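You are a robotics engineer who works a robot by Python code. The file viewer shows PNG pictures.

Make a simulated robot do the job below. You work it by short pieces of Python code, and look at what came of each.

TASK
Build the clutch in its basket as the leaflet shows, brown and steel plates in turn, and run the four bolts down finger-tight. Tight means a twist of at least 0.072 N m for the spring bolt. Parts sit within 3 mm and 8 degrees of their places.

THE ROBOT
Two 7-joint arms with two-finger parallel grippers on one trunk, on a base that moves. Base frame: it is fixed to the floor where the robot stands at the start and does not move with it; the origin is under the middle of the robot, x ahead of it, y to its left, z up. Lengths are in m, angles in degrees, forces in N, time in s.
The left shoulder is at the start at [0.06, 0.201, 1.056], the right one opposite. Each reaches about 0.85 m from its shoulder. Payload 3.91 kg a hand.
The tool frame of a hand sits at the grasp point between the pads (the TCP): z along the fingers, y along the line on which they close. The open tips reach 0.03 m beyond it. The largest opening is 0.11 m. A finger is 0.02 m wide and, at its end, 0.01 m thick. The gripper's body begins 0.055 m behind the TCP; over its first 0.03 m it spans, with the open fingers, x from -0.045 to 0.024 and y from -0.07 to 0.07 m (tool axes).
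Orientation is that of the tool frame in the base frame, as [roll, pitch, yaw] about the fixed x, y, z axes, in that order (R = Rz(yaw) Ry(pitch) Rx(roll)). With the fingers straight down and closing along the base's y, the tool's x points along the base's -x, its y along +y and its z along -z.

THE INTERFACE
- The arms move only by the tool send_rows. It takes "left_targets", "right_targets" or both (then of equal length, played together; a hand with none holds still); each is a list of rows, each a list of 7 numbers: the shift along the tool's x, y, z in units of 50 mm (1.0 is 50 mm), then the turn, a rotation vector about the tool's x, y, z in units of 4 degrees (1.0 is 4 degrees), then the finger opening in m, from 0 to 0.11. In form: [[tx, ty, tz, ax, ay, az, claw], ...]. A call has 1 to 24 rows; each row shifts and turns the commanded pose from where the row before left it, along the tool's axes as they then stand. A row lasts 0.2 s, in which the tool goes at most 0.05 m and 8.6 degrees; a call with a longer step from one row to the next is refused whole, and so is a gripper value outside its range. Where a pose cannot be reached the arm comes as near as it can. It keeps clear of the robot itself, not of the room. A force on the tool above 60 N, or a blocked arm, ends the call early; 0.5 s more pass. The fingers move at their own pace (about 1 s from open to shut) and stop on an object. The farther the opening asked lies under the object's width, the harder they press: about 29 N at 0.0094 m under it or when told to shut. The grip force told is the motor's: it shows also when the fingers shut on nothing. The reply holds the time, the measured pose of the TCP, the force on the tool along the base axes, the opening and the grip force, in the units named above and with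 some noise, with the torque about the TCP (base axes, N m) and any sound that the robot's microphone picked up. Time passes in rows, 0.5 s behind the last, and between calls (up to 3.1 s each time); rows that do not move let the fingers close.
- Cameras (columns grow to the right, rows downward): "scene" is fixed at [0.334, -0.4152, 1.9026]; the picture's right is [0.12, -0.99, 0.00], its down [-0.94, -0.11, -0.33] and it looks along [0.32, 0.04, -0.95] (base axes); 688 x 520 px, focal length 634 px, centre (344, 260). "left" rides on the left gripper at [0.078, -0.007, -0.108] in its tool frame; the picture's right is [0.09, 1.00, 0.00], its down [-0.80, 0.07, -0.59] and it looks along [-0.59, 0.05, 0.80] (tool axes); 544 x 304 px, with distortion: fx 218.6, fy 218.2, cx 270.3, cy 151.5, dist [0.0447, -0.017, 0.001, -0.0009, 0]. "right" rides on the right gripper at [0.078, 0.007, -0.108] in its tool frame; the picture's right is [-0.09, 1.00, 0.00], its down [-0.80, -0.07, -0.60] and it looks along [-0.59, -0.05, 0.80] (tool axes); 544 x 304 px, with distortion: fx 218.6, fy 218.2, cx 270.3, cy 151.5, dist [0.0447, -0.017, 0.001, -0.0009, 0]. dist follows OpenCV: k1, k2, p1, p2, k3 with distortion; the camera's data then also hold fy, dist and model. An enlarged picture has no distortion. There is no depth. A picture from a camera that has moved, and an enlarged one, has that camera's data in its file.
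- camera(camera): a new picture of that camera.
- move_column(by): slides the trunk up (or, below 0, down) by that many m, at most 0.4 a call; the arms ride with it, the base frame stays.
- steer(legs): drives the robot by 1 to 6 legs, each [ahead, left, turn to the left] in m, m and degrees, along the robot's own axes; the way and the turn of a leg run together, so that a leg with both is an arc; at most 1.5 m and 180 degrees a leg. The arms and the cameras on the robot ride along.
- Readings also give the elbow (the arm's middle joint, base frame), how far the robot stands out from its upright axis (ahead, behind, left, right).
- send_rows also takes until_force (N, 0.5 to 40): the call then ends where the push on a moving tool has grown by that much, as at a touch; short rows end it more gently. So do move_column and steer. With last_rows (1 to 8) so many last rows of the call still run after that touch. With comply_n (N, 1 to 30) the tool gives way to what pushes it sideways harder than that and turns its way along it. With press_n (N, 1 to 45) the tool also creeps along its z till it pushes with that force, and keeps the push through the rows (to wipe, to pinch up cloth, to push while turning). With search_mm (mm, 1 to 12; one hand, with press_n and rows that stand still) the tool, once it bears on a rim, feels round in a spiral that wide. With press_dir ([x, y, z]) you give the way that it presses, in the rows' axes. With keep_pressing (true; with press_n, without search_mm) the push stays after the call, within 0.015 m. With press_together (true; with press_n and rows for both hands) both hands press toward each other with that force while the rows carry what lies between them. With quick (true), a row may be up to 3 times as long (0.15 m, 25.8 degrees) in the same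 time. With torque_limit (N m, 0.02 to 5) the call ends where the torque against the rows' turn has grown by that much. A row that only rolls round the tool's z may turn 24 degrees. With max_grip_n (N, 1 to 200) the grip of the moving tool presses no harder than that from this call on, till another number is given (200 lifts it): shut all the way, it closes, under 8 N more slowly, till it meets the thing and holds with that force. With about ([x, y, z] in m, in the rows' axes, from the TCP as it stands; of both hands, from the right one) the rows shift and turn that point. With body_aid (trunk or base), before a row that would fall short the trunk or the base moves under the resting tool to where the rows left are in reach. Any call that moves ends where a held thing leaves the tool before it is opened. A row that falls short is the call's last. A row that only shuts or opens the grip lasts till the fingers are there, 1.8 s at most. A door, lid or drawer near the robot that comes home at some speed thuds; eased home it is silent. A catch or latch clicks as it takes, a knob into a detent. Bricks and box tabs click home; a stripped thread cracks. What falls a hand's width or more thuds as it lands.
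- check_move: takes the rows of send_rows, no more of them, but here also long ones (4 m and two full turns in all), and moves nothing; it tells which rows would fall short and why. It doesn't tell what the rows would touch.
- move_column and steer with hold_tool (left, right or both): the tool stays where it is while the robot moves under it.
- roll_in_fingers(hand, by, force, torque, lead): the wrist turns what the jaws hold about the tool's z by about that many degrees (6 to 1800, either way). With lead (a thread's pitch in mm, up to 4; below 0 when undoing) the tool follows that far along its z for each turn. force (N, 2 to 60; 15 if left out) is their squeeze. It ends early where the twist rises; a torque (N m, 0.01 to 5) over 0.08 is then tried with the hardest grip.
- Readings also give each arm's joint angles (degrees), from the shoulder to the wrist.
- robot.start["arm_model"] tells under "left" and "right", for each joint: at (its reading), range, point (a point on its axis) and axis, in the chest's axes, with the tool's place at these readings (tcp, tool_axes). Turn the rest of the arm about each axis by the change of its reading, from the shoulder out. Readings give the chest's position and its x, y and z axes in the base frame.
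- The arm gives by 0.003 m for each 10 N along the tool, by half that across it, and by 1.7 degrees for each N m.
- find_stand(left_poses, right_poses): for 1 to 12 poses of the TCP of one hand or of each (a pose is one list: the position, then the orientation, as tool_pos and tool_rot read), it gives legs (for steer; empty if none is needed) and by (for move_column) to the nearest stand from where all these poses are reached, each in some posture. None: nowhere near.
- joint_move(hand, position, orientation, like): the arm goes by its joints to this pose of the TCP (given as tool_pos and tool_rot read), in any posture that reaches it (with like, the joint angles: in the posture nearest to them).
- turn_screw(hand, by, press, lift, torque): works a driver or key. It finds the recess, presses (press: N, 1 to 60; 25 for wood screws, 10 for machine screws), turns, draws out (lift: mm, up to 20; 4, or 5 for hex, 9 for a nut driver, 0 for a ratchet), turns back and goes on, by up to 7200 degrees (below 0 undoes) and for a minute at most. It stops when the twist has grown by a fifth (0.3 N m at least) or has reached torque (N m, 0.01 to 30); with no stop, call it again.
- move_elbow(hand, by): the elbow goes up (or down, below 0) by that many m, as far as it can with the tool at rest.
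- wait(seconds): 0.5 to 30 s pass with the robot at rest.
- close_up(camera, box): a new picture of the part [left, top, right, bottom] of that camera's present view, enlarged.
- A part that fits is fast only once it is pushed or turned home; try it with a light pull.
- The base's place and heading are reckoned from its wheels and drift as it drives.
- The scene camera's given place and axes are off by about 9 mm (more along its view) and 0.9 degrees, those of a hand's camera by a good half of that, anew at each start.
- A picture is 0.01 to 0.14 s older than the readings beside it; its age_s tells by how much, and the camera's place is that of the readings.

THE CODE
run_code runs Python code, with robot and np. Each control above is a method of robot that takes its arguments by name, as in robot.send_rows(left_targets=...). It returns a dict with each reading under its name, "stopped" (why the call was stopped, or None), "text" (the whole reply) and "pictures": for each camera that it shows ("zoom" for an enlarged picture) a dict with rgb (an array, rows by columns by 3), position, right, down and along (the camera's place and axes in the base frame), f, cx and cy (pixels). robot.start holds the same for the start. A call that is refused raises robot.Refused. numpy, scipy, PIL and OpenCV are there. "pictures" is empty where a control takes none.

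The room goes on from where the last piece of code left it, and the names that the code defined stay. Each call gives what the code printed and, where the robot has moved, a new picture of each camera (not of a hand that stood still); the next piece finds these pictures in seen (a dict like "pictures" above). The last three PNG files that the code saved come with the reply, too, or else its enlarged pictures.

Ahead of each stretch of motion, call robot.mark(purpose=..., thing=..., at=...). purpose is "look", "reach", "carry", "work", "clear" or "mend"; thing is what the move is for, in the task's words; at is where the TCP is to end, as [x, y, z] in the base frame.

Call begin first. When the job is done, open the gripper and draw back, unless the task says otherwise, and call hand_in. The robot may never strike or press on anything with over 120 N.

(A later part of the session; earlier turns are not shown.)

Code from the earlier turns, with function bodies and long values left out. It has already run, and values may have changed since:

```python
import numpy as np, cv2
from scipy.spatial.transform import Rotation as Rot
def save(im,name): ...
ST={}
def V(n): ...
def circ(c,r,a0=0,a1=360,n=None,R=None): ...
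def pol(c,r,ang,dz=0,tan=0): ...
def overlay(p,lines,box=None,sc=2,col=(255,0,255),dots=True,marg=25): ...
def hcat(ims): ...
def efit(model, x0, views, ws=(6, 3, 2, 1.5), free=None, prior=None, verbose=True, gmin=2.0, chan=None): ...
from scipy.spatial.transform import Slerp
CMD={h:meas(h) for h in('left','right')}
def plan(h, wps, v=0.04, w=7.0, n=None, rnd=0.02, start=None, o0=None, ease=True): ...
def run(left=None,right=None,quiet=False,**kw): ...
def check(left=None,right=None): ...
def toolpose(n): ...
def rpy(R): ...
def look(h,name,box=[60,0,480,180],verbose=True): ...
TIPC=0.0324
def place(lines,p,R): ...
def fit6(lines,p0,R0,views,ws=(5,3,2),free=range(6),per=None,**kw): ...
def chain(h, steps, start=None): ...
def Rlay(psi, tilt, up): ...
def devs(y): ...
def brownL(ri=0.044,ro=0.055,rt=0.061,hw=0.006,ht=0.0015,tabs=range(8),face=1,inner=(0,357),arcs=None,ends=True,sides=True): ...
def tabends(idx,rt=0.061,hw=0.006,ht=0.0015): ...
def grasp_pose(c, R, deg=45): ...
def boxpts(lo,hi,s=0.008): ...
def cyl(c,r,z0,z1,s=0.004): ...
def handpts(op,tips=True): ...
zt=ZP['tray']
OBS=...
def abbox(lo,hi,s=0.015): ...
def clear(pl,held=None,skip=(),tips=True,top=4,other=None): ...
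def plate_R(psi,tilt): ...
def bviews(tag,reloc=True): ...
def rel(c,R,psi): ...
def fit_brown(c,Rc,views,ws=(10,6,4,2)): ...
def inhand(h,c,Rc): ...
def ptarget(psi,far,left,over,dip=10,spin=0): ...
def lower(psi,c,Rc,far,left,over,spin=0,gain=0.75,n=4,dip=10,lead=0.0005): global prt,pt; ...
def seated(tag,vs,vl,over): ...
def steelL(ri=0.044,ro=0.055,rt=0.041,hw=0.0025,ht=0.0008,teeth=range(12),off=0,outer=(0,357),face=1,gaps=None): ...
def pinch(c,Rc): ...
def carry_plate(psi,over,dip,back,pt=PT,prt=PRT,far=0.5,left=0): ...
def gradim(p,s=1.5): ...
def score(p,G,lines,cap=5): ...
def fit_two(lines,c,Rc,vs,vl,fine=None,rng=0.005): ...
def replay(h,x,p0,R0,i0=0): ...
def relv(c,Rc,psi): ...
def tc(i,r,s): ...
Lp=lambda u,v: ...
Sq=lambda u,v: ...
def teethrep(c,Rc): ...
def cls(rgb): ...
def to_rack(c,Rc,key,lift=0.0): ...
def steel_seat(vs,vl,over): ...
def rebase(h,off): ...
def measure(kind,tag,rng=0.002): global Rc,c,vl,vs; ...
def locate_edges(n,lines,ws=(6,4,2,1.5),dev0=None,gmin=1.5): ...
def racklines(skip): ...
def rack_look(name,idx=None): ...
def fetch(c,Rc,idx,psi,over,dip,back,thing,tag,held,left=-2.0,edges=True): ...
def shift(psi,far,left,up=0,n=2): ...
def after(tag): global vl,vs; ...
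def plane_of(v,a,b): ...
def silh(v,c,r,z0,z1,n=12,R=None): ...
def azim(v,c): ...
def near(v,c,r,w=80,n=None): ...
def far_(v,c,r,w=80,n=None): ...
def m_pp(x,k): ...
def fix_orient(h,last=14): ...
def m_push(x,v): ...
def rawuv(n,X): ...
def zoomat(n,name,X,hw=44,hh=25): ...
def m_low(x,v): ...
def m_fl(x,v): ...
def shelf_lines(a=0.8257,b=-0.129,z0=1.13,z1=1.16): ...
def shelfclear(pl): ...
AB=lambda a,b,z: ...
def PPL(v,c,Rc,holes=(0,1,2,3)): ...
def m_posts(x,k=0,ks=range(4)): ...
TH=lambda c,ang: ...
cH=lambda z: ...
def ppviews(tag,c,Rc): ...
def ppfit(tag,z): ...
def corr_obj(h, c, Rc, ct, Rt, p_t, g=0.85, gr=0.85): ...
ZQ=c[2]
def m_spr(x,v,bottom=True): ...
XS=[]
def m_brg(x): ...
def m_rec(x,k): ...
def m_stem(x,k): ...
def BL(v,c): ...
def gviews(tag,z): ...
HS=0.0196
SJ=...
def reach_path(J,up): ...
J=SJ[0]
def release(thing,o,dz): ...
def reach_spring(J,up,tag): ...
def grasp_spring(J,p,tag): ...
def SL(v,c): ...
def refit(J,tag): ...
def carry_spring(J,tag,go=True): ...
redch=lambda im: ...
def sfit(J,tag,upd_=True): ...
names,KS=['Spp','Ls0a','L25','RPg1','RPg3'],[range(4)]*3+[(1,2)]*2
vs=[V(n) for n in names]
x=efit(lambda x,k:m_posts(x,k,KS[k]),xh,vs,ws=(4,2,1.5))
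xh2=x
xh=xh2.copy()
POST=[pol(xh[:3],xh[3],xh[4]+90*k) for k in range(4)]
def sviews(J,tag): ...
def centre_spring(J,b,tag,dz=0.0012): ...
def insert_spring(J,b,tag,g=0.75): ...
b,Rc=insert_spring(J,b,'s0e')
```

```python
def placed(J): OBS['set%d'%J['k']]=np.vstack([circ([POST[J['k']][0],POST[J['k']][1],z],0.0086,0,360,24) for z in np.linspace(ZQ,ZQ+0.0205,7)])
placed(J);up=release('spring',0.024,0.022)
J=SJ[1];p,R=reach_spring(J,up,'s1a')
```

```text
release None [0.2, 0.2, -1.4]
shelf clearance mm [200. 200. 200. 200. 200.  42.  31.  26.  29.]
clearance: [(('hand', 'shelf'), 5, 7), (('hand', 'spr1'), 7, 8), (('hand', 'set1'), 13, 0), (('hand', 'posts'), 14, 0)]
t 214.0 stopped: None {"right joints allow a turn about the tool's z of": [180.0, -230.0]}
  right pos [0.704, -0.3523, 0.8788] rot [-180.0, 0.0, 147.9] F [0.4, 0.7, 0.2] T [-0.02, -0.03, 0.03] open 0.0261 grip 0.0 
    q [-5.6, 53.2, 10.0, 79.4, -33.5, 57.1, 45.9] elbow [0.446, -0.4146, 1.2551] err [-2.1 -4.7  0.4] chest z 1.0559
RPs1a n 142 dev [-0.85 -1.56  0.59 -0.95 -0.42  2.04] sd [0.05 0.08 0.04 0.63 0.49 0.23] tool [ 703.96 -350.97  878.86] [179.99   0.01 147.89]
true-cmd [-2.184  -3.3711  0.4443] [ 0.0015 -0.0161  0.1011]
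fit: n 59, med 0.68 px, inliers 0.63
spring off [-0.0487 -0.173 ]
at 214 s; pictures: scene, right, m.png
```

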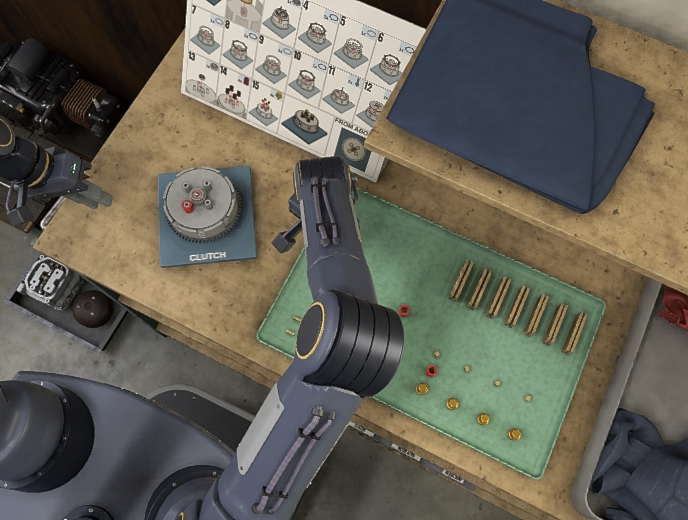

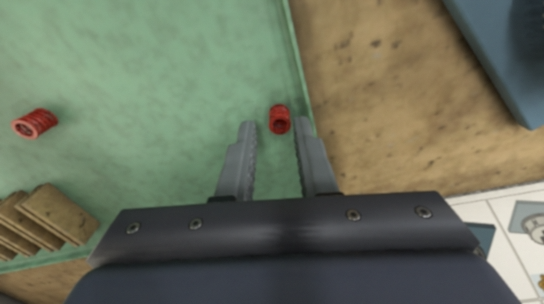

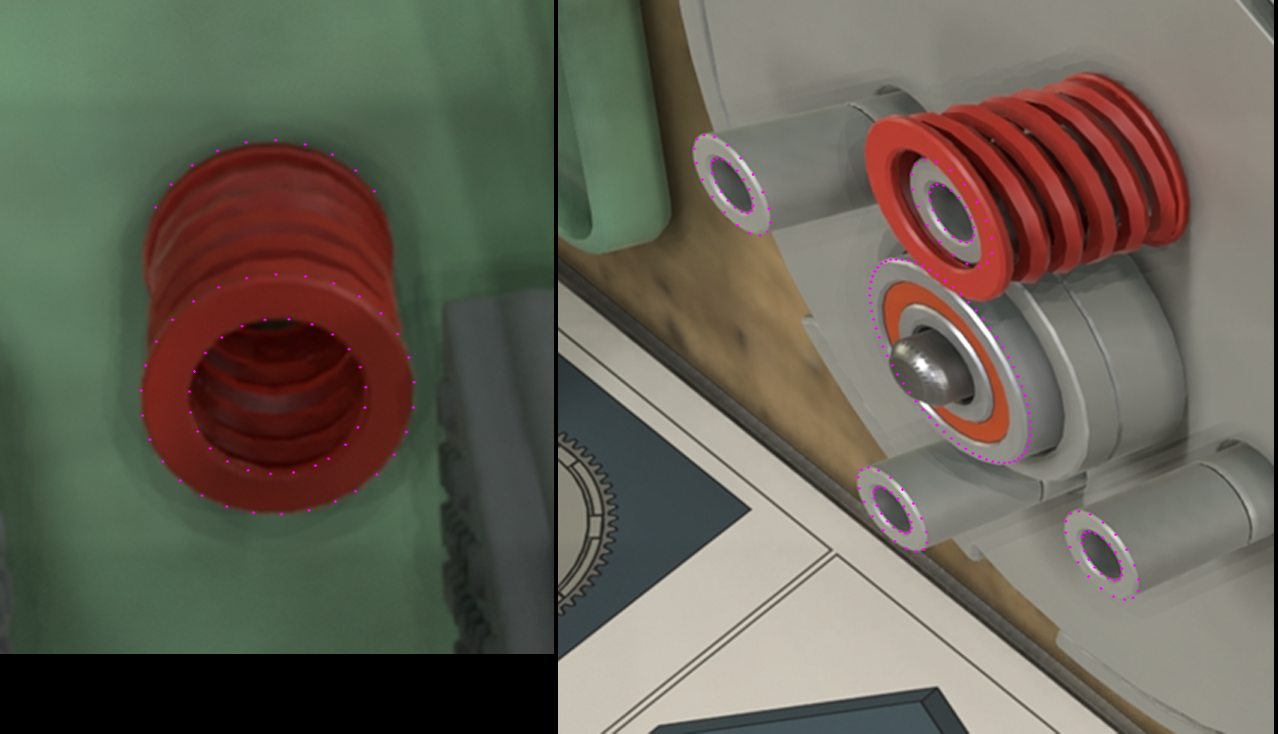

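```python
def grasp_spring(J,p,tag):
    rebase('right',(p-CMD['right'][0])*0.85);g=J['g']+np.r_[(J['s']-XS[J['i']])[:2],0]
    mid=np.r_[g[:2]*0.8+CMD['right'][0][:2]*0.2,g[2]+0.008]
    pl=chain('right',[(mid,J['Rp'],0.026,1),(g,J['Rp'],0.025,2)]);pl+=[(g,J['Rp'],0.0)]*4
    r=run(right=pl,max_grip_n=22)
    p,R=look('right','RP'+tag);print('true-cmd',(p-CMD['right'][0])*1e3,'grip depth',(J['s'][2]-(p+TIPC*R[:,2])[2])*1e3)
    s=J['s'];v=zoomat('RP'+tag,'R'+tag,[s[:3],[s[0],s[1],zt]],44,25)
    refit(J,tag);c,Rc=p+R@J['pt'],R@J['Rt'];print('in hand',J['pt']*1e3)
    save(overlay(v,place(J['L'],c,Rc),sc=2,marg=70),'m');rebase('right',p-CMD['right'][0]);return p,R
p,R=grasp_spring(J,p,'s1b')
```

```text
t 216.2 stopped: None {'left_mean force': [-0.02, -0.09, -0.01], 'right_mean force': [0.01, 0.25, 1.77], "right joints allow a turn about the tool's z of": [180.0, -230.0]}
  right pos [0.7073, -0.3477, 0.8664] rot [-180.0, 0.1, 147.9] F [-0.4, 0.7, 1.4] T [0.02, -0.03, 0.02] open 0.0158 grip 20.8 
    q [-5.9, 55.0, 9.5, 79.0, -33.9, 55.6, 46.3] elbow [0.4546, -0.4088, 1.2491] err [1.2 0.1 1. ] chest z 1.0559
RPs1b n 113 dev [-1.94  1.57  0.05 -0.58 -1.32  0.67] sd [0.05 0.08 0.05 0.71 0.59 0.28] tool [ 707.1  -347.14  865.44] [179.96   0.05 147.95]
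true-cmd [1.0006 0.6341 0.0277] grip depth 7.472229348135517
fit: n 53, med 0.33 px, inliers 0.70
free tilt [0.3271 0.4826 0.    ] [ 0.978  -1.0417 -0.0089]
fit: n 39, med 0.74 px, inliers 0.51
upright [0.1666 0.2672 0.    ]
in hand [ 0.5359 -0.7727 24.9267]
at 216 s; pictures: scene, right, m.png
```

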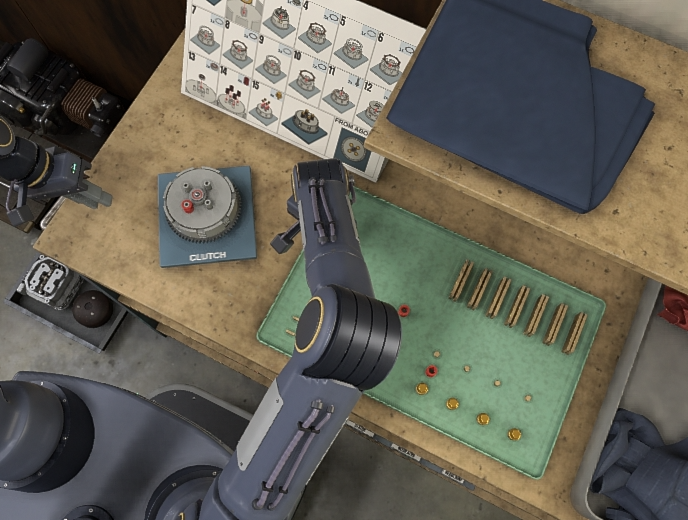

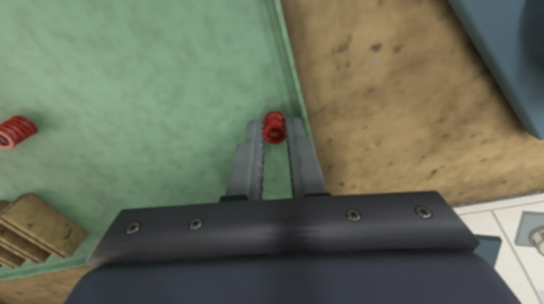

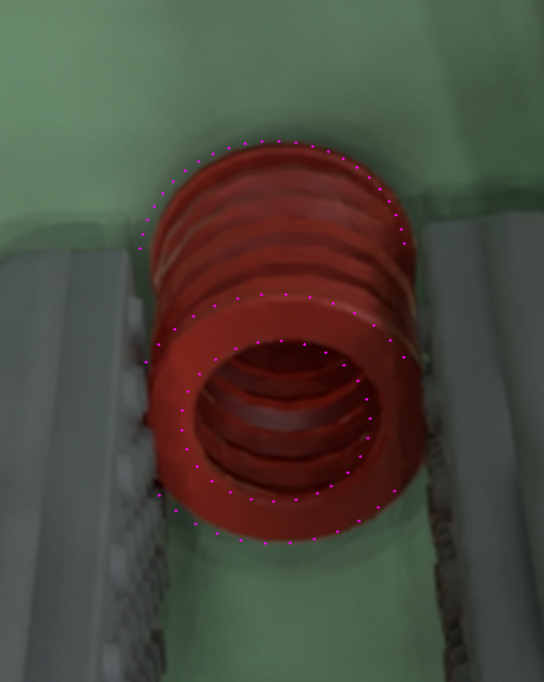

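```python
def refit(J,tag):
    p,R=toolpose('RP'+tag);s=J['s'];v=V('R'+tag);L=SL(v,s[:3]);c0=s[:3]-R[:,1]*((s[:3]-p)@R[:,1]+0.00005)
    c,Rc=fit6(L,c0,np.eye(3),[v],ws=(8,4,2),free=[0,1]);print('upright',(c-s[:3])*1e3)
    c2,Rc2=fit6(L,c,np.eye(3),[v],ws=(3,2),free=[0,1,3,4]);print('free tilt',(c2-s[:3])*1e3,rpy(Rc2))
    J.update(L=L,pt=R.T@(c2-p),Rt=R.T@Rc2)
refit(J,'s1b');print(J['pt']*1e3)
b,Rc=carry_spring(J,'s1c')
b2,Rc2=sfit(J,'s1c',upd_=False)
```

```text
fit: n 71, med 0.42 px, inliers 0.76
upright [0.5907 0.8313 0.0008]
fit: n 71, med 0.28 px, inliers 0.79
free tilt [0.5653 0.8438 0.0008] [-0.1826 -0.2654  0.0004]
[ 0.5039 -0.0724 24.9264]
clearance: [(('hand', 'shelf'), 5, 0), (('held', 'posts'), 6, 9), (('held', 'brg2'), 10, 9), (('held', 'pp2'), 12, 9), (('held', 'push'), 14, 9), (('hand', 'posts'), 17, 9)]
shelf clearance mm [ 32.  28.  23.  19. 200. 200. 200. 200. 200. 200.]
t 218.8 stopped: None {"right joints allow a turn about the tool's z of": [140.0, -240.0]}
  right pos [0.7592, -0.1419, 0.9601] rot [-180.0, 0.1, 147.9] F [-0.6, -0.2, -0.9] T [0.01, -0.01, 0.0] open 0.0158 grip 21.3 
    q [-29.4, 64.8, 13.1, 54.5, -28.9, 75.8, 60.1] elbow [0.4917, -0.2836, 1.2437] err [ 0.8  1.8 -0.2] chest z 1.0572
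bottom by tool [0.7203 3.2186 4.2557] axis [-0.2301  0.2383] F [-0.6, -0.2, -0.9]
along ray -0.3221024665474536
fit: n 99, med 0.34 px, inliers 0.80
bottom by fit [0.6854 3.3138 4.4894] axis [-0.4617  0.2605] in-hand change [ 0.151   0.0264 -0.2333]
at 219 s; pictures: scene, right, m.png
```

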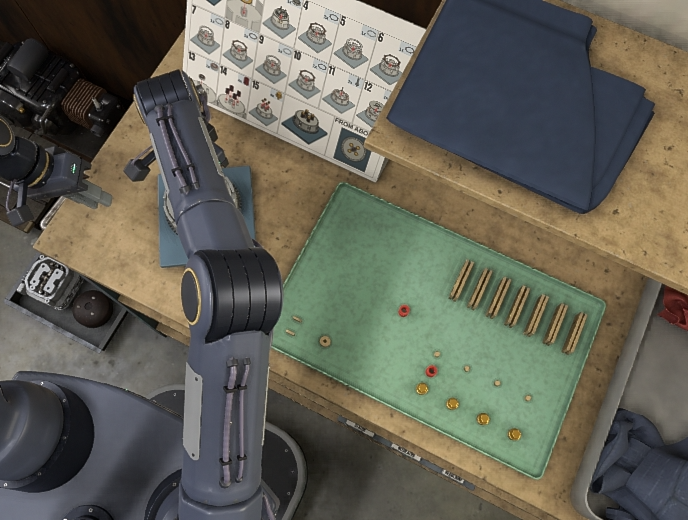

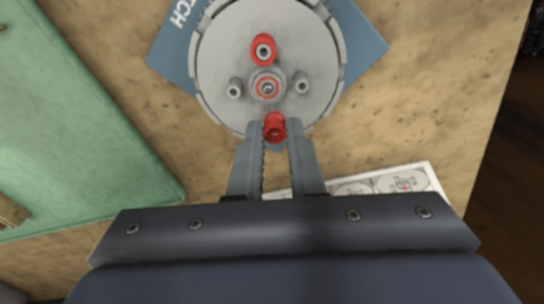

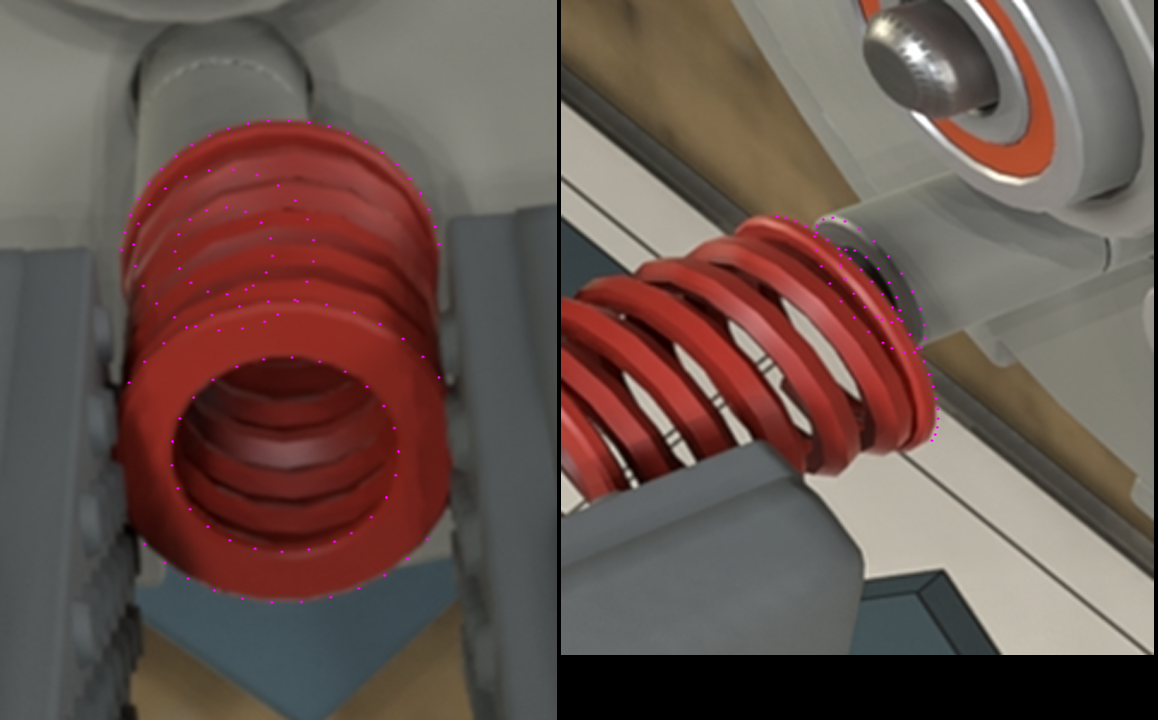

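```python
b,Rc=sfit(J,'s1c');b,Rc=centre_spring(J,b,'s1d')
```

```text
along ray -0.3221024665474536
fit: n 99, med 0.34 px, inliers 0.80
bottom by fit [0.6854 3.3138 4.4894] axis [-0.4617  0.2605] in-hand change [ 0.151   0.0264 -0.2333]
bottom by tool [ 0.0806 -0.6915  2.117 ] axis [-0.4381  0.2503] F [0.1, 0.0, -0.7]
at 220 s; pictures: scene, right, m.png
```

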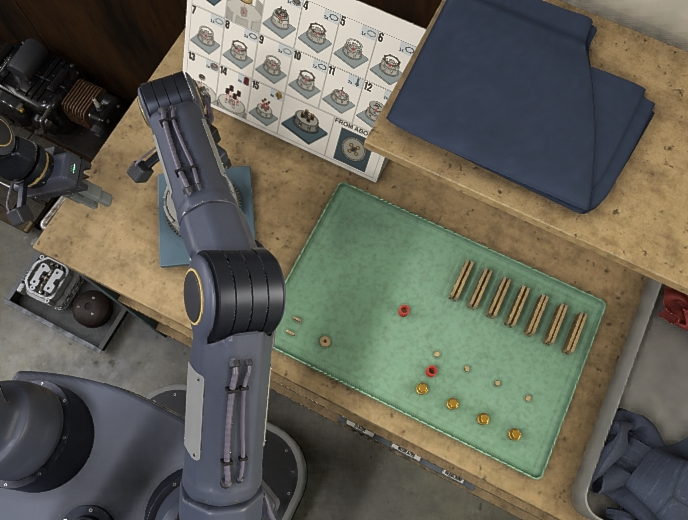

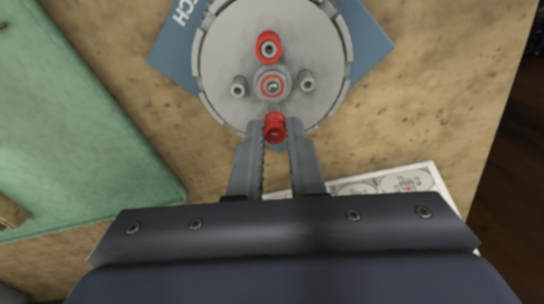

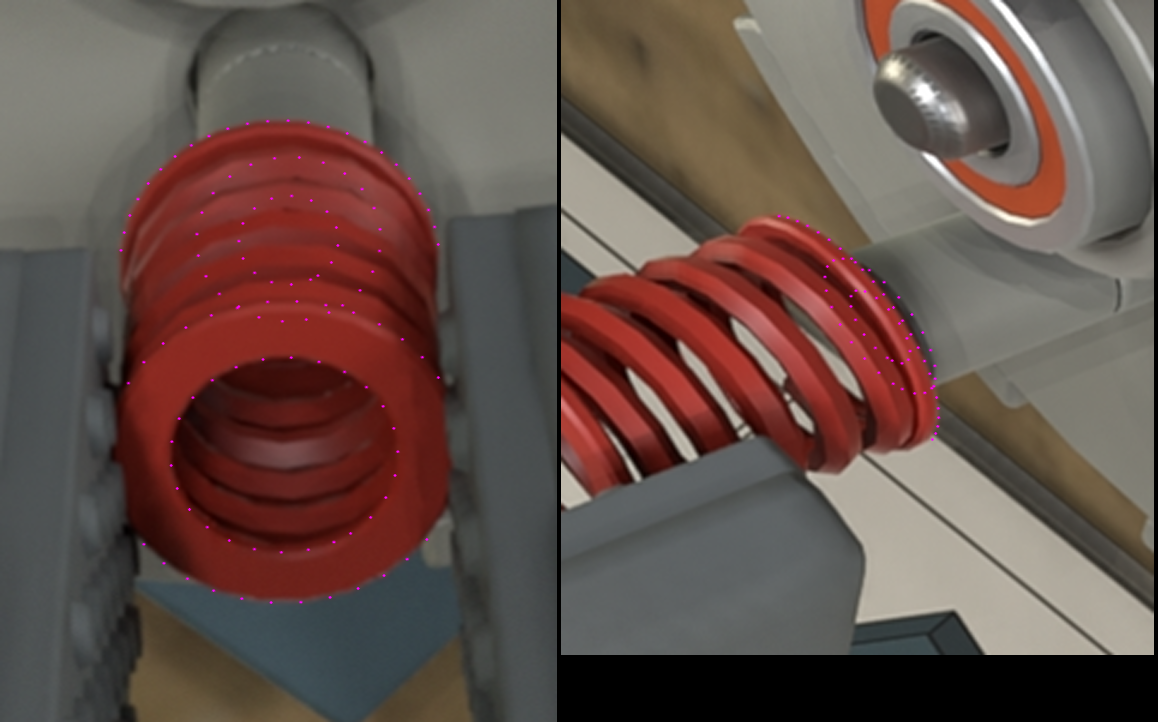

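```python
b,Rc=insert_spring(J,b,'s1e')
```

```text
t 222.0 stopped: stopped in row 8 (right hand): the force on the tool changed by as much as was asked; the commanded pose now lies on the row's line, as far along as the tool got {"right joints allow a turn about the tool's z of": [140.0, -240.0], 'stopped in row 8 (right hand)': "the force on the tool changed by as much as was asked; the commanded pose now lies on the row's line, as far along as the tool got"}
  right pos [0.7585, -0.1456, 0.9376] rot [-180.0, 0.1, 147.9] F [-0.5, 0.2, -0.1] T [0.05, 0.02, 0.02] open 0.0154 grip 19.2 
    q [-28.5, 65.8, 12.4, 56.7, -29.2, 72.6, 60.2] elbow [0.4946, -0.2863, 1.2358] err [0. 0. 0.] chest z 1.0572
bottom by tool [ -0.2336  -0.4886 -18.2906] axis [-0.419   0.2723] F [-0.5, 0.2, -0.1]
bottom over plate 0.7149809949277275
at 222 s; pictures: scene, right, m.png
```

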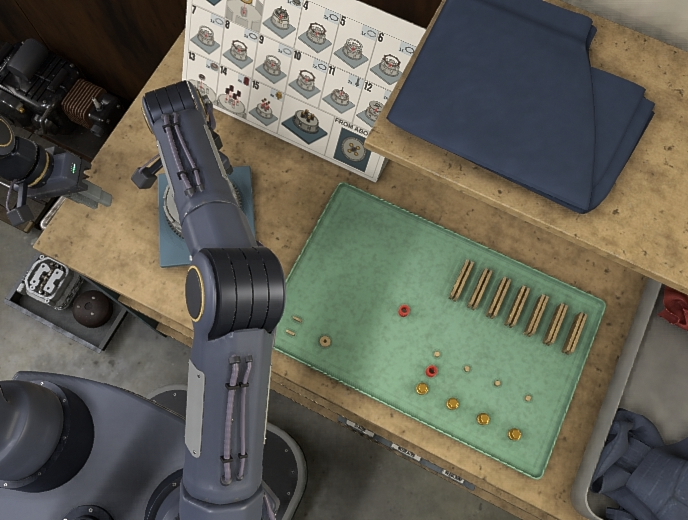

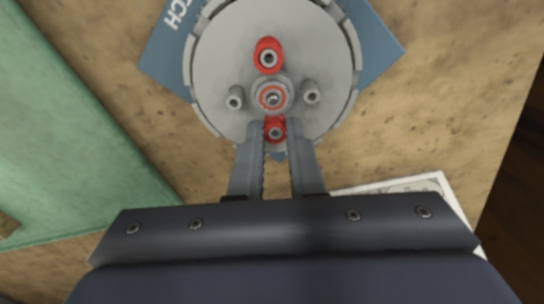

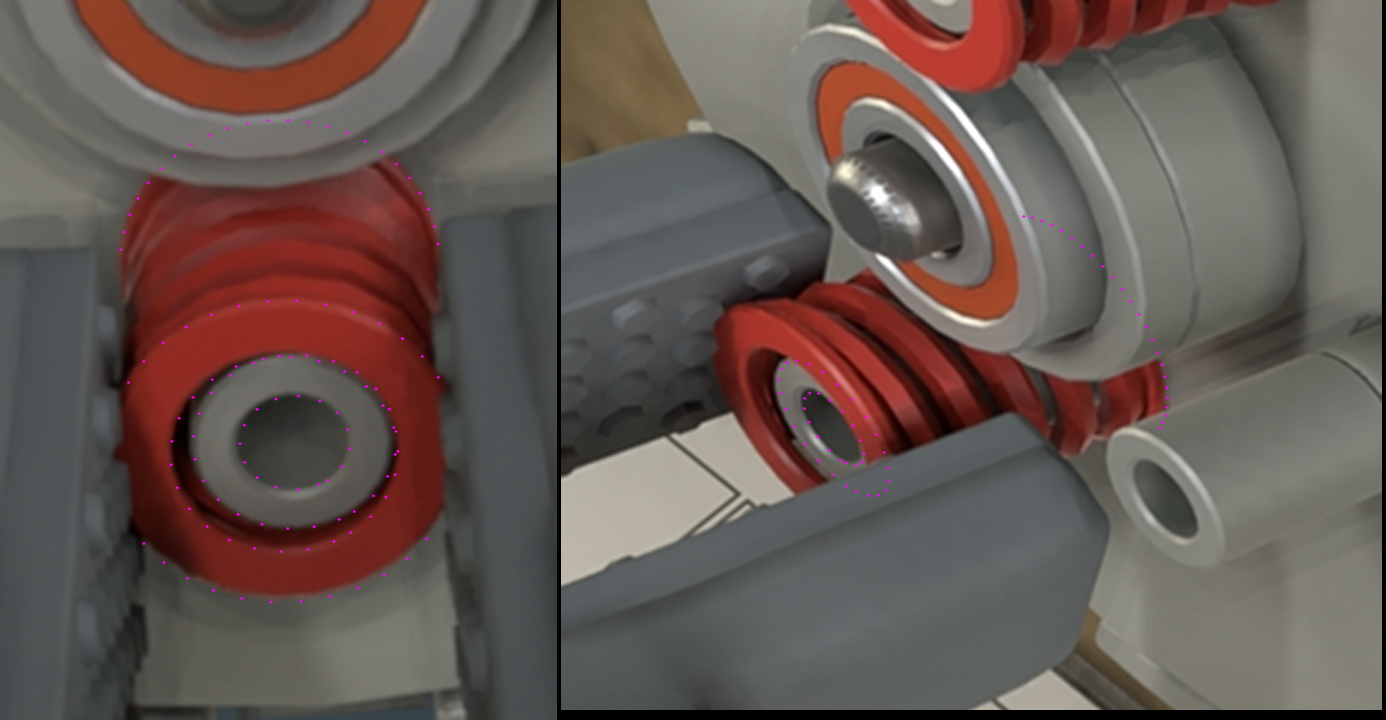

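```python
placed(J);J=SJ[2]
def reach_path(J,up,o=0.03):
    R0=CMD['right'][1];Rm=Slerp([0,1],Rot.from_matrix([R0,J['Rp']]));d=J['h']-up;d[2]=0;D=np.linalg.norm(d);u=d/D
    return plan('right',[(up+0.05*u+[0,0,0.004],Rm(0.05/D).as_matrix(),None),(J['h']-0.035*u+[0,0,0.03],J['Rp'],o),(J['h']+[0,0,0.012],J['Rp'],o),(J['h'],J['Rp'],o)],v=0.04,w=8,rnd=0.008,start=(up,R0))
up=CMD['right'][0]+[0,0,0.022];pl=reach_path(J,up);shelfclear(pl);clear(pl,other='left');check(right=[(up,CMD['right'][1],0.024)]+pl)
up=release('spring',0.024,0.022)
p,R=reach_spring(J,up,'s2a')
```

```text
shelf clearance mm [200. 200. 200. 200.  30.  35.  40.  45.  50.  55.  62.  69.  74.]
clearance: [(('hand', 'spr2'), 9, 12), (('hand', 'set3'), 15, 0), (('hand', 'posts'), 17, 0), (('hand', 'brg2'), 21, 0)]
right 14 rows: every row is in reach
release None [0.0, -1.0, 0.0]
shelf clearance mm [200. 200. 200. 200.  30.  35.  40.  45.  50.  55.  62.  69.  74.]
clearance: [(('hand', 'spr2'), 9, 12), (('hand', 'set3'), 15, 0), (('hand', 'posts'), 16, 0), (('hand', 'brg2'), 21, 0)]
t 228.0 stopped: None {"right joints allow a turn about the tool's z of": [280.0, -150.0]}
  right pos [0.5953, -0.5059, 0.879] rot [179.9, 0.0, -147.2] F [0.3, -0.2, -0.5] T [0.02, -0.02, -0.01] open 0.0297 grip 0.1 
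    q [22.2, 39.9, 19.4, 93.6, -41.6, 53.4, -32.3] elbow [0.3429, -0.5072, 1.2692] err [ 0.7 -3.7  0.6] chest z 1.0552
RPs2a n 91 dev [-0.86 -2.    0.32  1.11  1.43  1.13] sd [0.08 0.09 0.06 0.83 0.79 0.37] tool [ 594.77 -505.69  878.51] [ 180.     -0.11 -147.16]
true-cmd [ 0.2142 -3.4922  0.0994] [-0.0581  0.0924  0.0433]
fit: n 63, med 0.62 px, inliers 0.62
spring off [-0.0088  0.001 ]
at 228 s; pictures: scene, right, m.png
```

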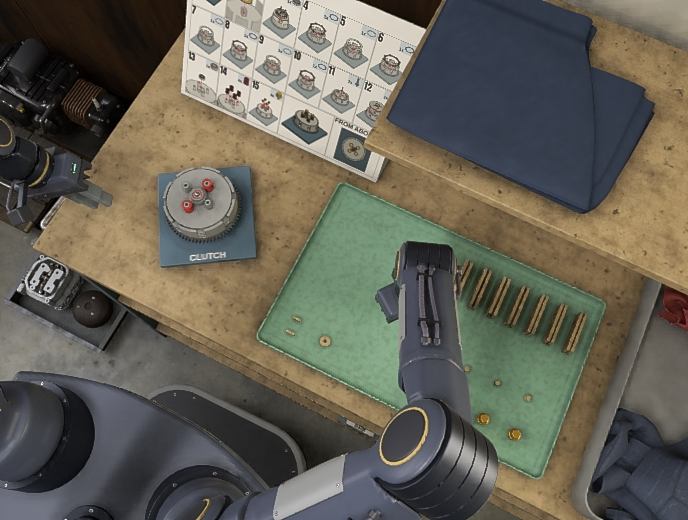

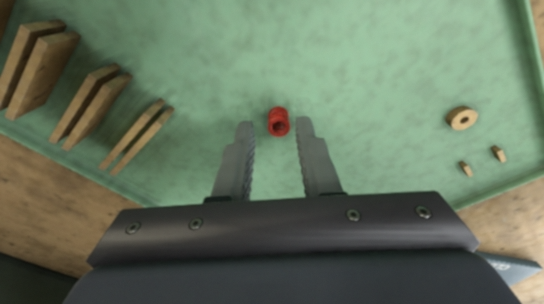

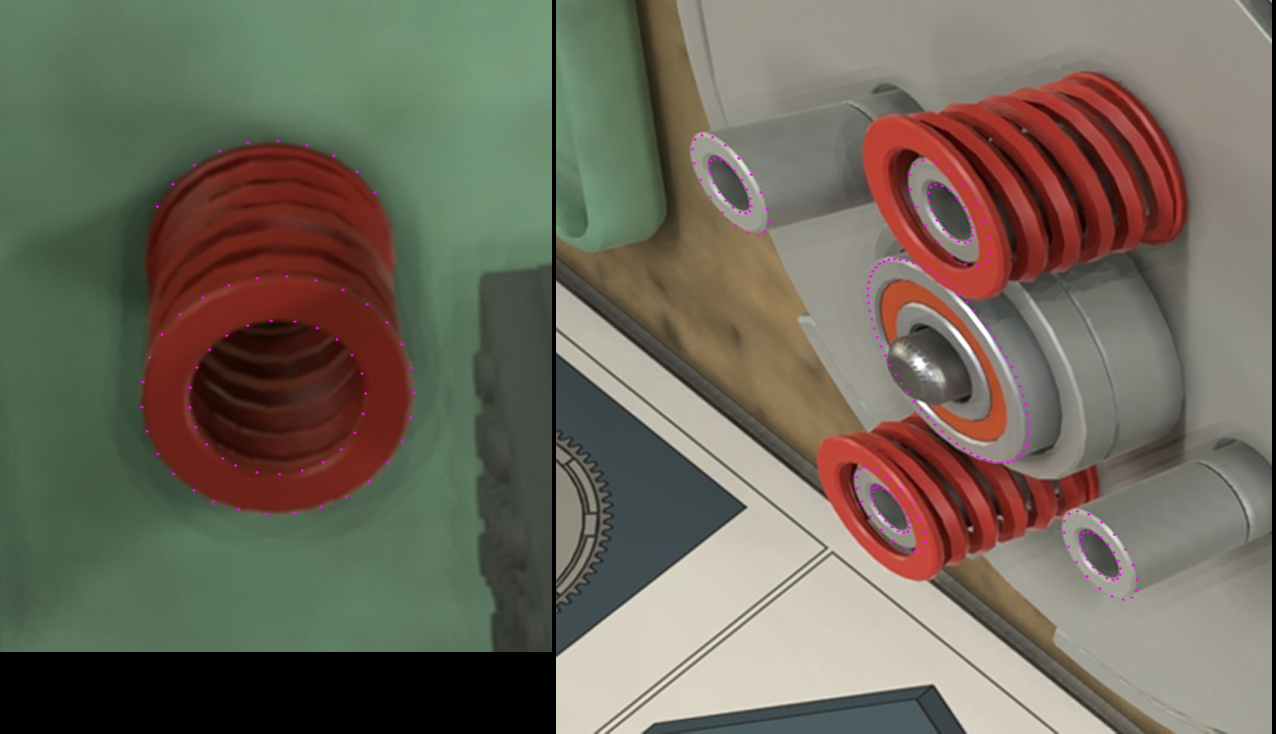

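```python
rebase('right',np.array([0,0.0004,0]));p_=p+[0,0.0004,0]+0  # a little less correction, as the arm overshoots
CMD['right']=(CMD['right'][0]-[0,0.0004,0],CMD['right'][1])
p,R=grasp_spring(J,p+[0,0.0004,0],'s2b')
pl=carry_spring(J,'s2c',go=False);check(right=pl)
```

```text
t 230.5 stopped: None {'left_mean force': [0.17, -0.15, -0.09], 'right_mean force': [0.01, 0.24, -0.12], "right joints allow a turn about the tool's z of": [280.0, -150.0]}
  right pos [0.596, -0.5028, 0.864] rot [179.8, -0.2, -147.2] F [1.0, -0.1, -0.1] T [0.02, 0.03, -0.04] open 0.0153 grip 18.1 
    q [23.0, 41.6, 20.1, 94.1, -43.7, 52.4, -30.5] elbow [0.3471, -0.5116, 1.2636] err [ 1.5 -0.6 -1.4] chest z 1.0552
RPs2b n 89 dev [-1.23 -2.02  0.83 -0.64  0.77  2.28] sd [0.07 0.07 0.05 0.81 0.87 0.38] tool [ 594.13 -502.13  864.88] [ 179.83   -0.35 -147.2 ]
true-cmd [-0.4175  0.0612 -0.5299] grip depth 8.029101973554443
fit: n 74, med 0.43 px, inliers 0.73
upright [0.0604 0.4173 0.0009]
fit: n 75, med 0.53 px, inliers 0.71
free tilt [0.034  0.4032 0.0009] [ 0.1989 -0.1238 -0.0002]
in hand [-0.7155 -0.0311 24.3653]
clearance: [(('held', 'posts'), 6, 14), (('held', 'brg2'), 10, 14), (('held', 'set3'), 12, 12), (('held', 'pp2'), 12, 14), (('held', 'push'), 13, 12), (('hand', 'set1'), 17, 14)]
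shelf clearance mm [ 74.  66.  63.  59.  56.  53.  49.  46. 200. 200. 200. 200. 200. 200. 200.]
right 15 rows: every row is in reach
at 231 s; pictures: scene, right, m.png
```

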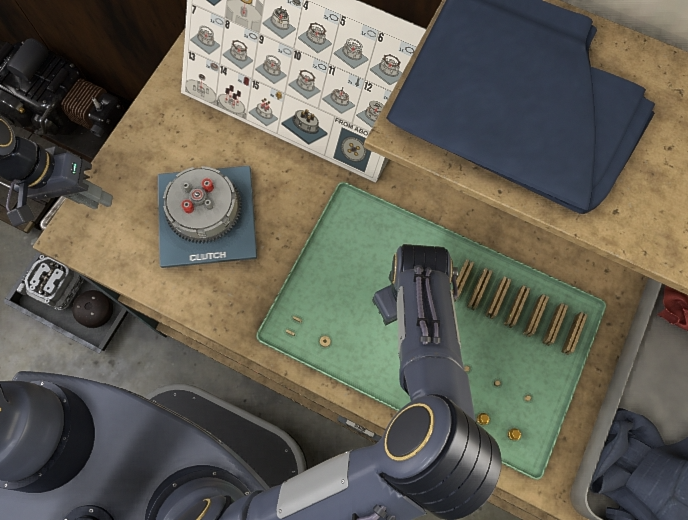

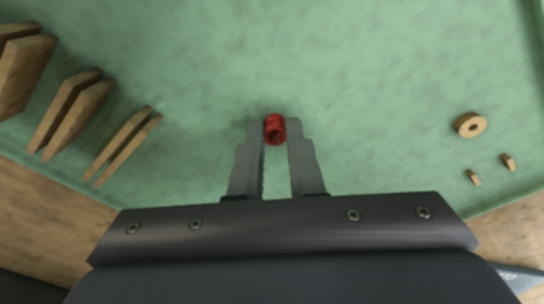

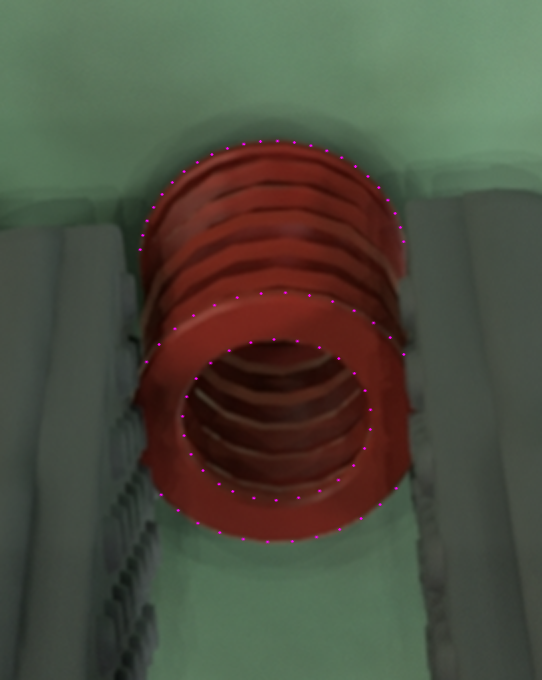

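```python
rebase('right',np.array([0,0.0018,0]))  # the arm runs about 2 mm long on this way
b,Rc=carry_spring(J,'s2c');b2,Rc2=sfit(J,'s2c',upd_=False)
```

```text
clearance: [(('held', 'posts'), 6, 14), (('held', 'brg2'), 10, 14), (('held', 'set3'), 12, 12), (('held', 'pp2'), 12, 14), (('held', 'push'), 13, 12), (('hand', 'set1'), 17, 14)]
shelf clearance mm [ 75.  67.  63.  60.  56.  53.  50.  46. 200. 200. 200. 200. 200. 200. 200.]
t 234.6 stopped: None {"right joints allow a turn about the tool's z of": [220.0, -160.0]}
  right pos [0.7486, -0.1097, 0.9616] rot [-179.9, -0.2, -122.6] F [0.1, 0.8, -0.5] T [0.0, 0.02, 0.02] open 0.0153 grip 18.6 
    q [-25.8, 68.1, 29.3, 54.4, -42.9, 80.1, -20.6] elbow [0.5031, -0.293, 1.2211] err [-0.9  0.   1.9] chest z 1.0562
bottom by tool [ 0.1647 -0.3828  6.1879] axis [-0.2488 -0.2378] F [0.1, 0.8, -0.5]
along ray -0.9035066123585341
fit: n 94, med 0.30 px, inliers 0.76
bottom by fit [ 0.0152 -0.7266  6.9365] axis [-0.3755 -0.1624] in-hand change [ 0.3749 -0.0077 -0.7469]
at 235 s; pictures: scene, right, m.png
```

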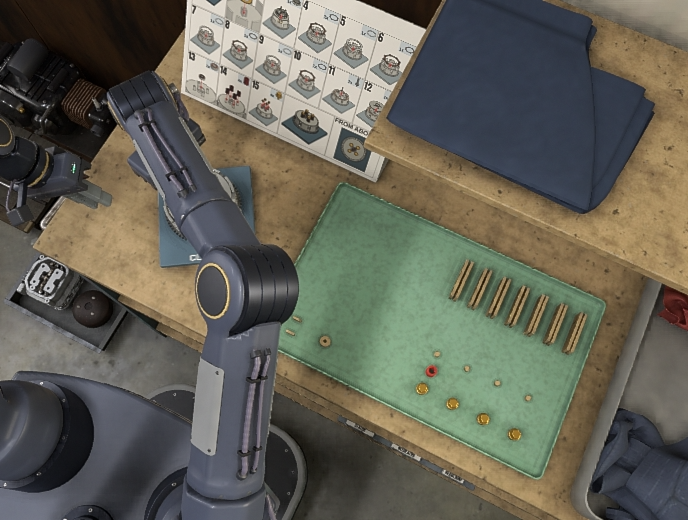

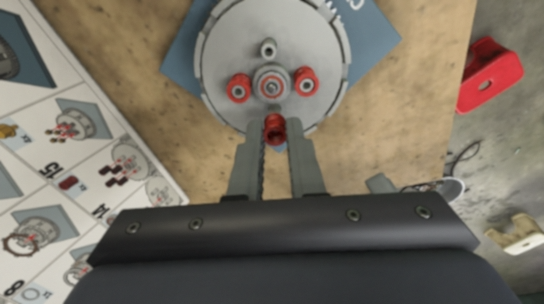

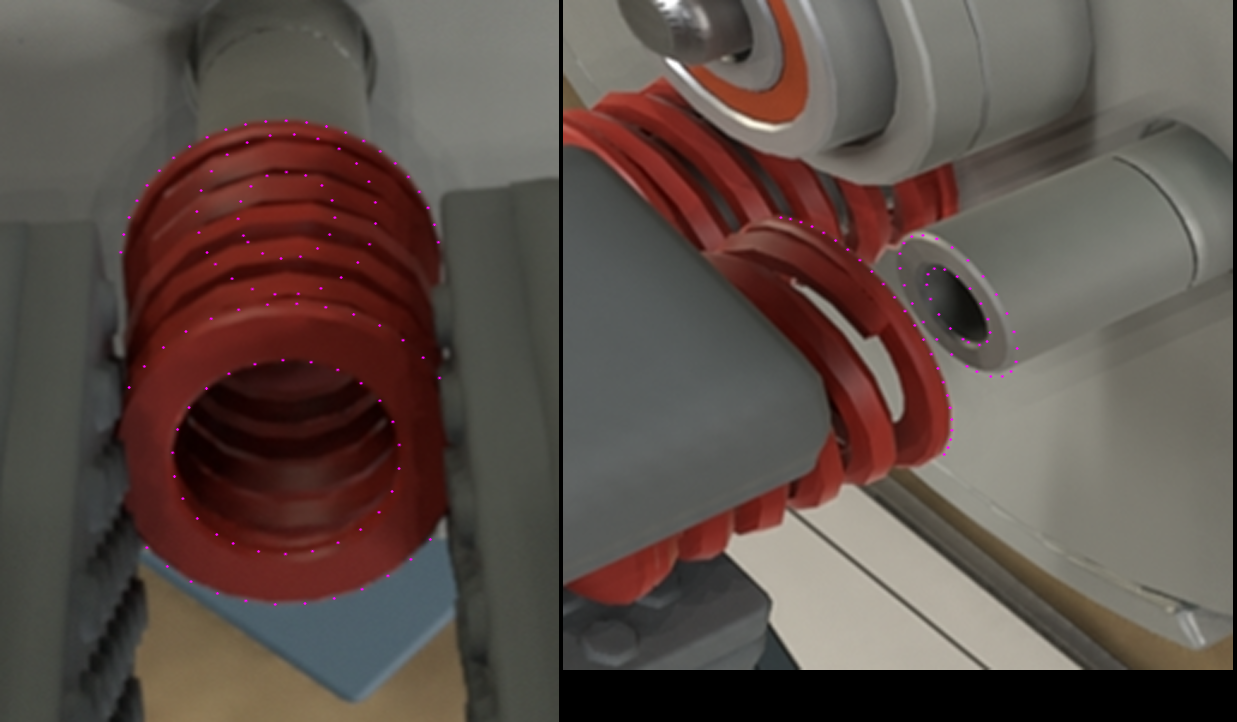

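```python
b,Rc=sfit(J,'s2c');b,Rc=centre_spring(J,b+[0.0001,0.0001,0],'s2d',dz=0.0015)
```

```text
along ray -0.9035066123585341
fit: n 94, med 0.30 px, inliers 0.76
bottom by fit [ 0.0152 -0.7266  6.9365] axis [-0.3755 -0.1624] in-hand change [ 0.3749 -0.0077 -0.7469]
bottom by tool [-0.2881  0.0757  1.1132] axis [-0.3833 -0.1549] F [-0.2, 0.7, 0.2]
at 235 s; pictures: scene, right, m.png
```

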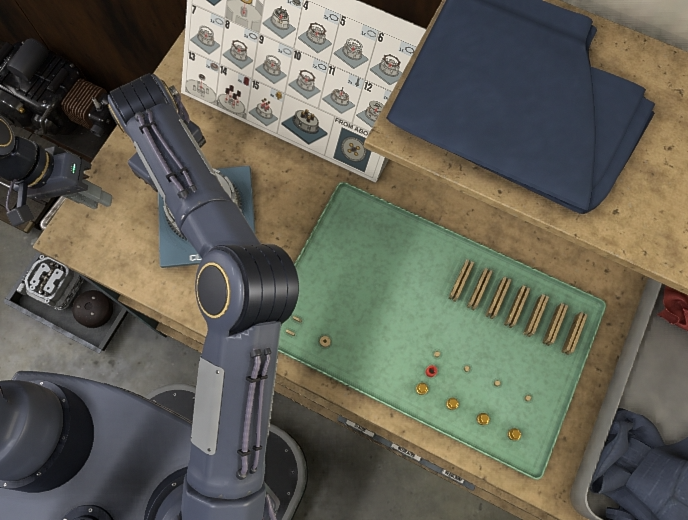

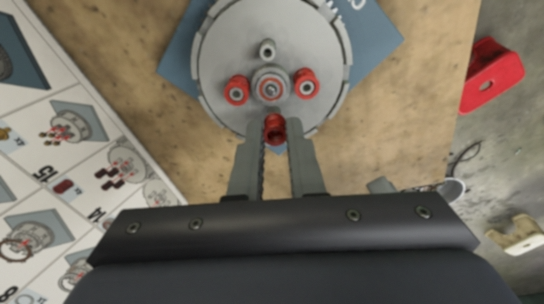

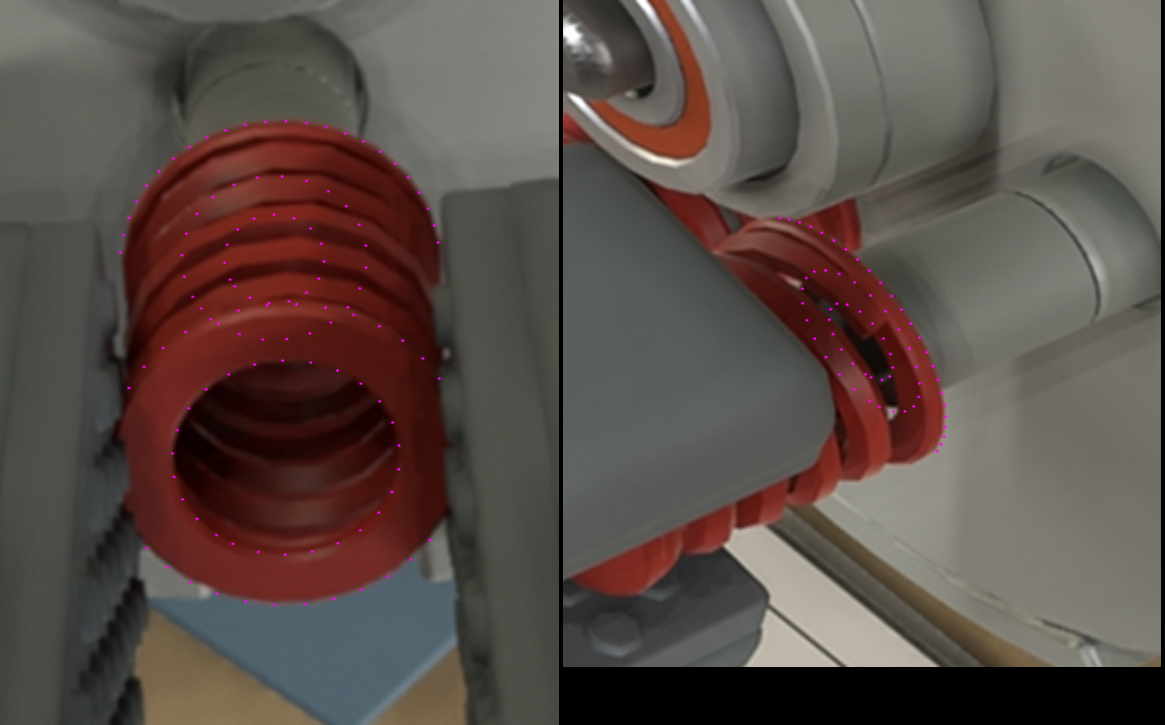

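```python
b,Rc=insert_spring(J,b,'s2e',g=0.6)
```

```text
t 237.8 stopped: stopped in row 8 (right hand): the force on the tool changed by as much as was asked; the commanded pose now lies on the row's line, as far along as the tool got {"right joints allow a turn about the tool's z of": [230.0, -160.0], 'stopped in row 8 (right hand)': "the force on the tool changed by as much as was asked; the commanded pose now lies on the row's line, as far along as the tool got"}
  right pos [0.7511, -0.1104, 0.9355] rot [-179.9, -0.1, -122.6] F [0.0, 0.4, 0.2] T [0.03, -0.02, -0.04] open 0.0153 grip 17.9 
    q [-25.2, 69.7, 28.3, 55.9, -43.4, 77.0, -20.1] elbow [0.5063, -0.2952, 1.2121] err [0. 0. 0.] chest z 1.0562
bottom by tool [  0.505   -0.9866 -18.3193] axis [-0.4125 -0.2337] F [0.0, 0.4, 0.2]
bottom over plate 0.6862171348795965
at 238 s; pictures: scene, right, m.png
```

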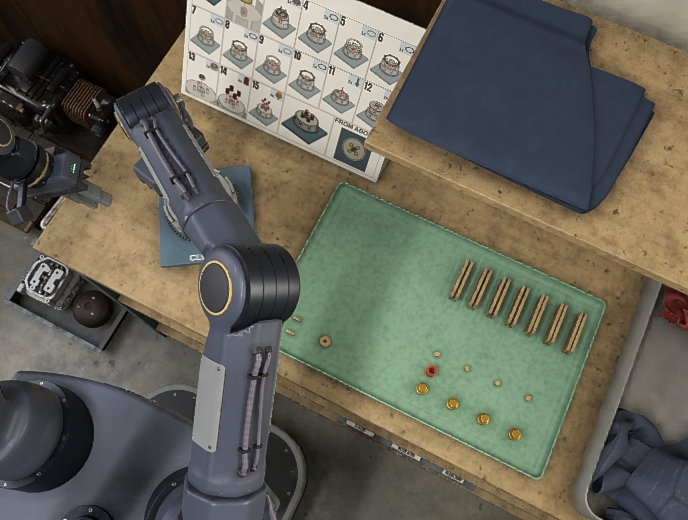

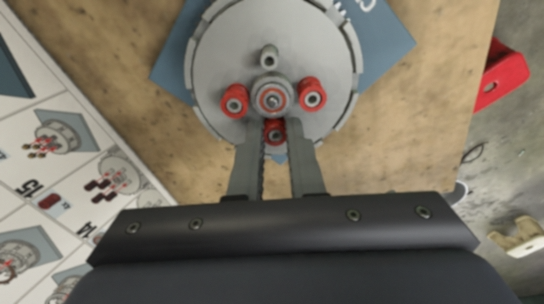

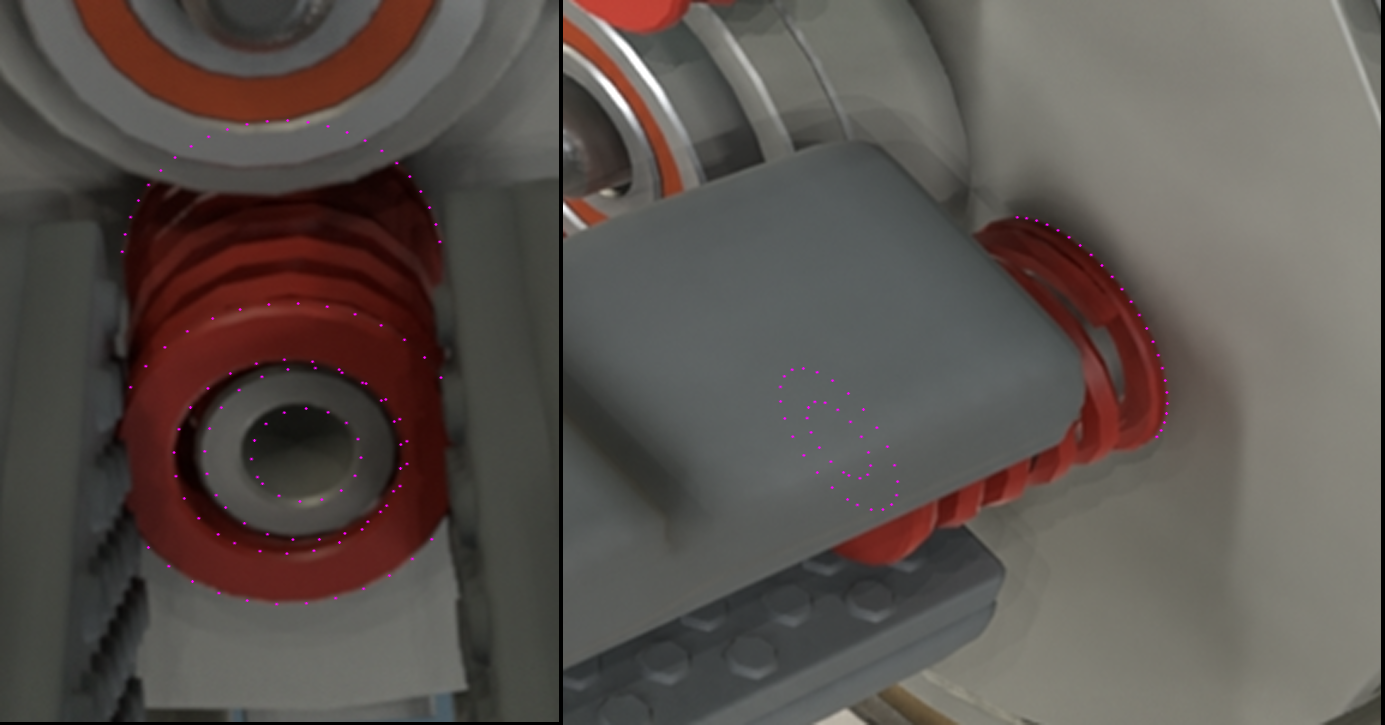

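```python
placed(J);J=SJ[3]
up=CMD['right'][0]+[0,0,0.022];pl=reach_path(J,up);shelfclear(pl);clear(pl,other='left');check(right=[(up,CMD['right'][1],0.024)]+pl)
up=release('spring',0.024,0.022)
rebase('right',np.array([0,-0.002,0]));up=CMD['right'][0]
p,R=reach_spring(J,up,'s3a')
```

```text
shelf clearance mm [200. 200. 200. 200. 200.  65.  72.  79.  87.  94. 101. 108. 116. 125. 134. 138.]
clearance: [(('hand', 'bolt0'), 7, 15), (('hand', 'spr3'), 9, 15), (('hand', 'set0'), 14, 0), (('hand', 'set3'), 15, 0)]
right 17 rows: every row is in reach
release None [0.3, -0.3, 0.1]
shelf clearance mm [200. 200. 200. 200. 200.  65.  72.  79.  86.  94. 101. 108. 116. 125. 134. 138.]
clearance: [(('hand', 'bolt0'), 7, 15), (('hand', 'spr3'), 9, 15), (('hand', 'set3'), 14, 0), (('hand', 'set1'), 14, 0)]
t 243.6 stopped: None {"right joints allow a turn about the tool's z of": [280.0, -160.0]}
  right pos [0.4972, -0.5556, 0.8781] rot [179.9, -0.1, -167.1] F [1.0, -0.4, 0.4] T [0.01, 0.02, -0.02] open 0.0295 grip 0.0 
    q [32.2, 29.2, 13.8, 105.0, -37.0, 45.5, -26.2] elbow [0.2791, -0.5037, 1.3069] err [ 0.8  1.  -0.3] chest z 1.0569
RPs3a n 136 dev [-2.11 -1.55  0.66 -0.92 -1.28  3.01] sd [0.07 0.07 0.05 0.39 0.75 0.28] tool [ 496.05 -555.58  878.15] [ 179.94   -0.1  -167.14]
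true-cmd [-0.3508  1.0449 -0.2612] [0.0383 0.1114 0.0662]
fit: n 60, med 0.48 px, inliers 0.68
spring off [-0.0033  0.0374]
at 244 s; pictures: scene, right, m.png
```

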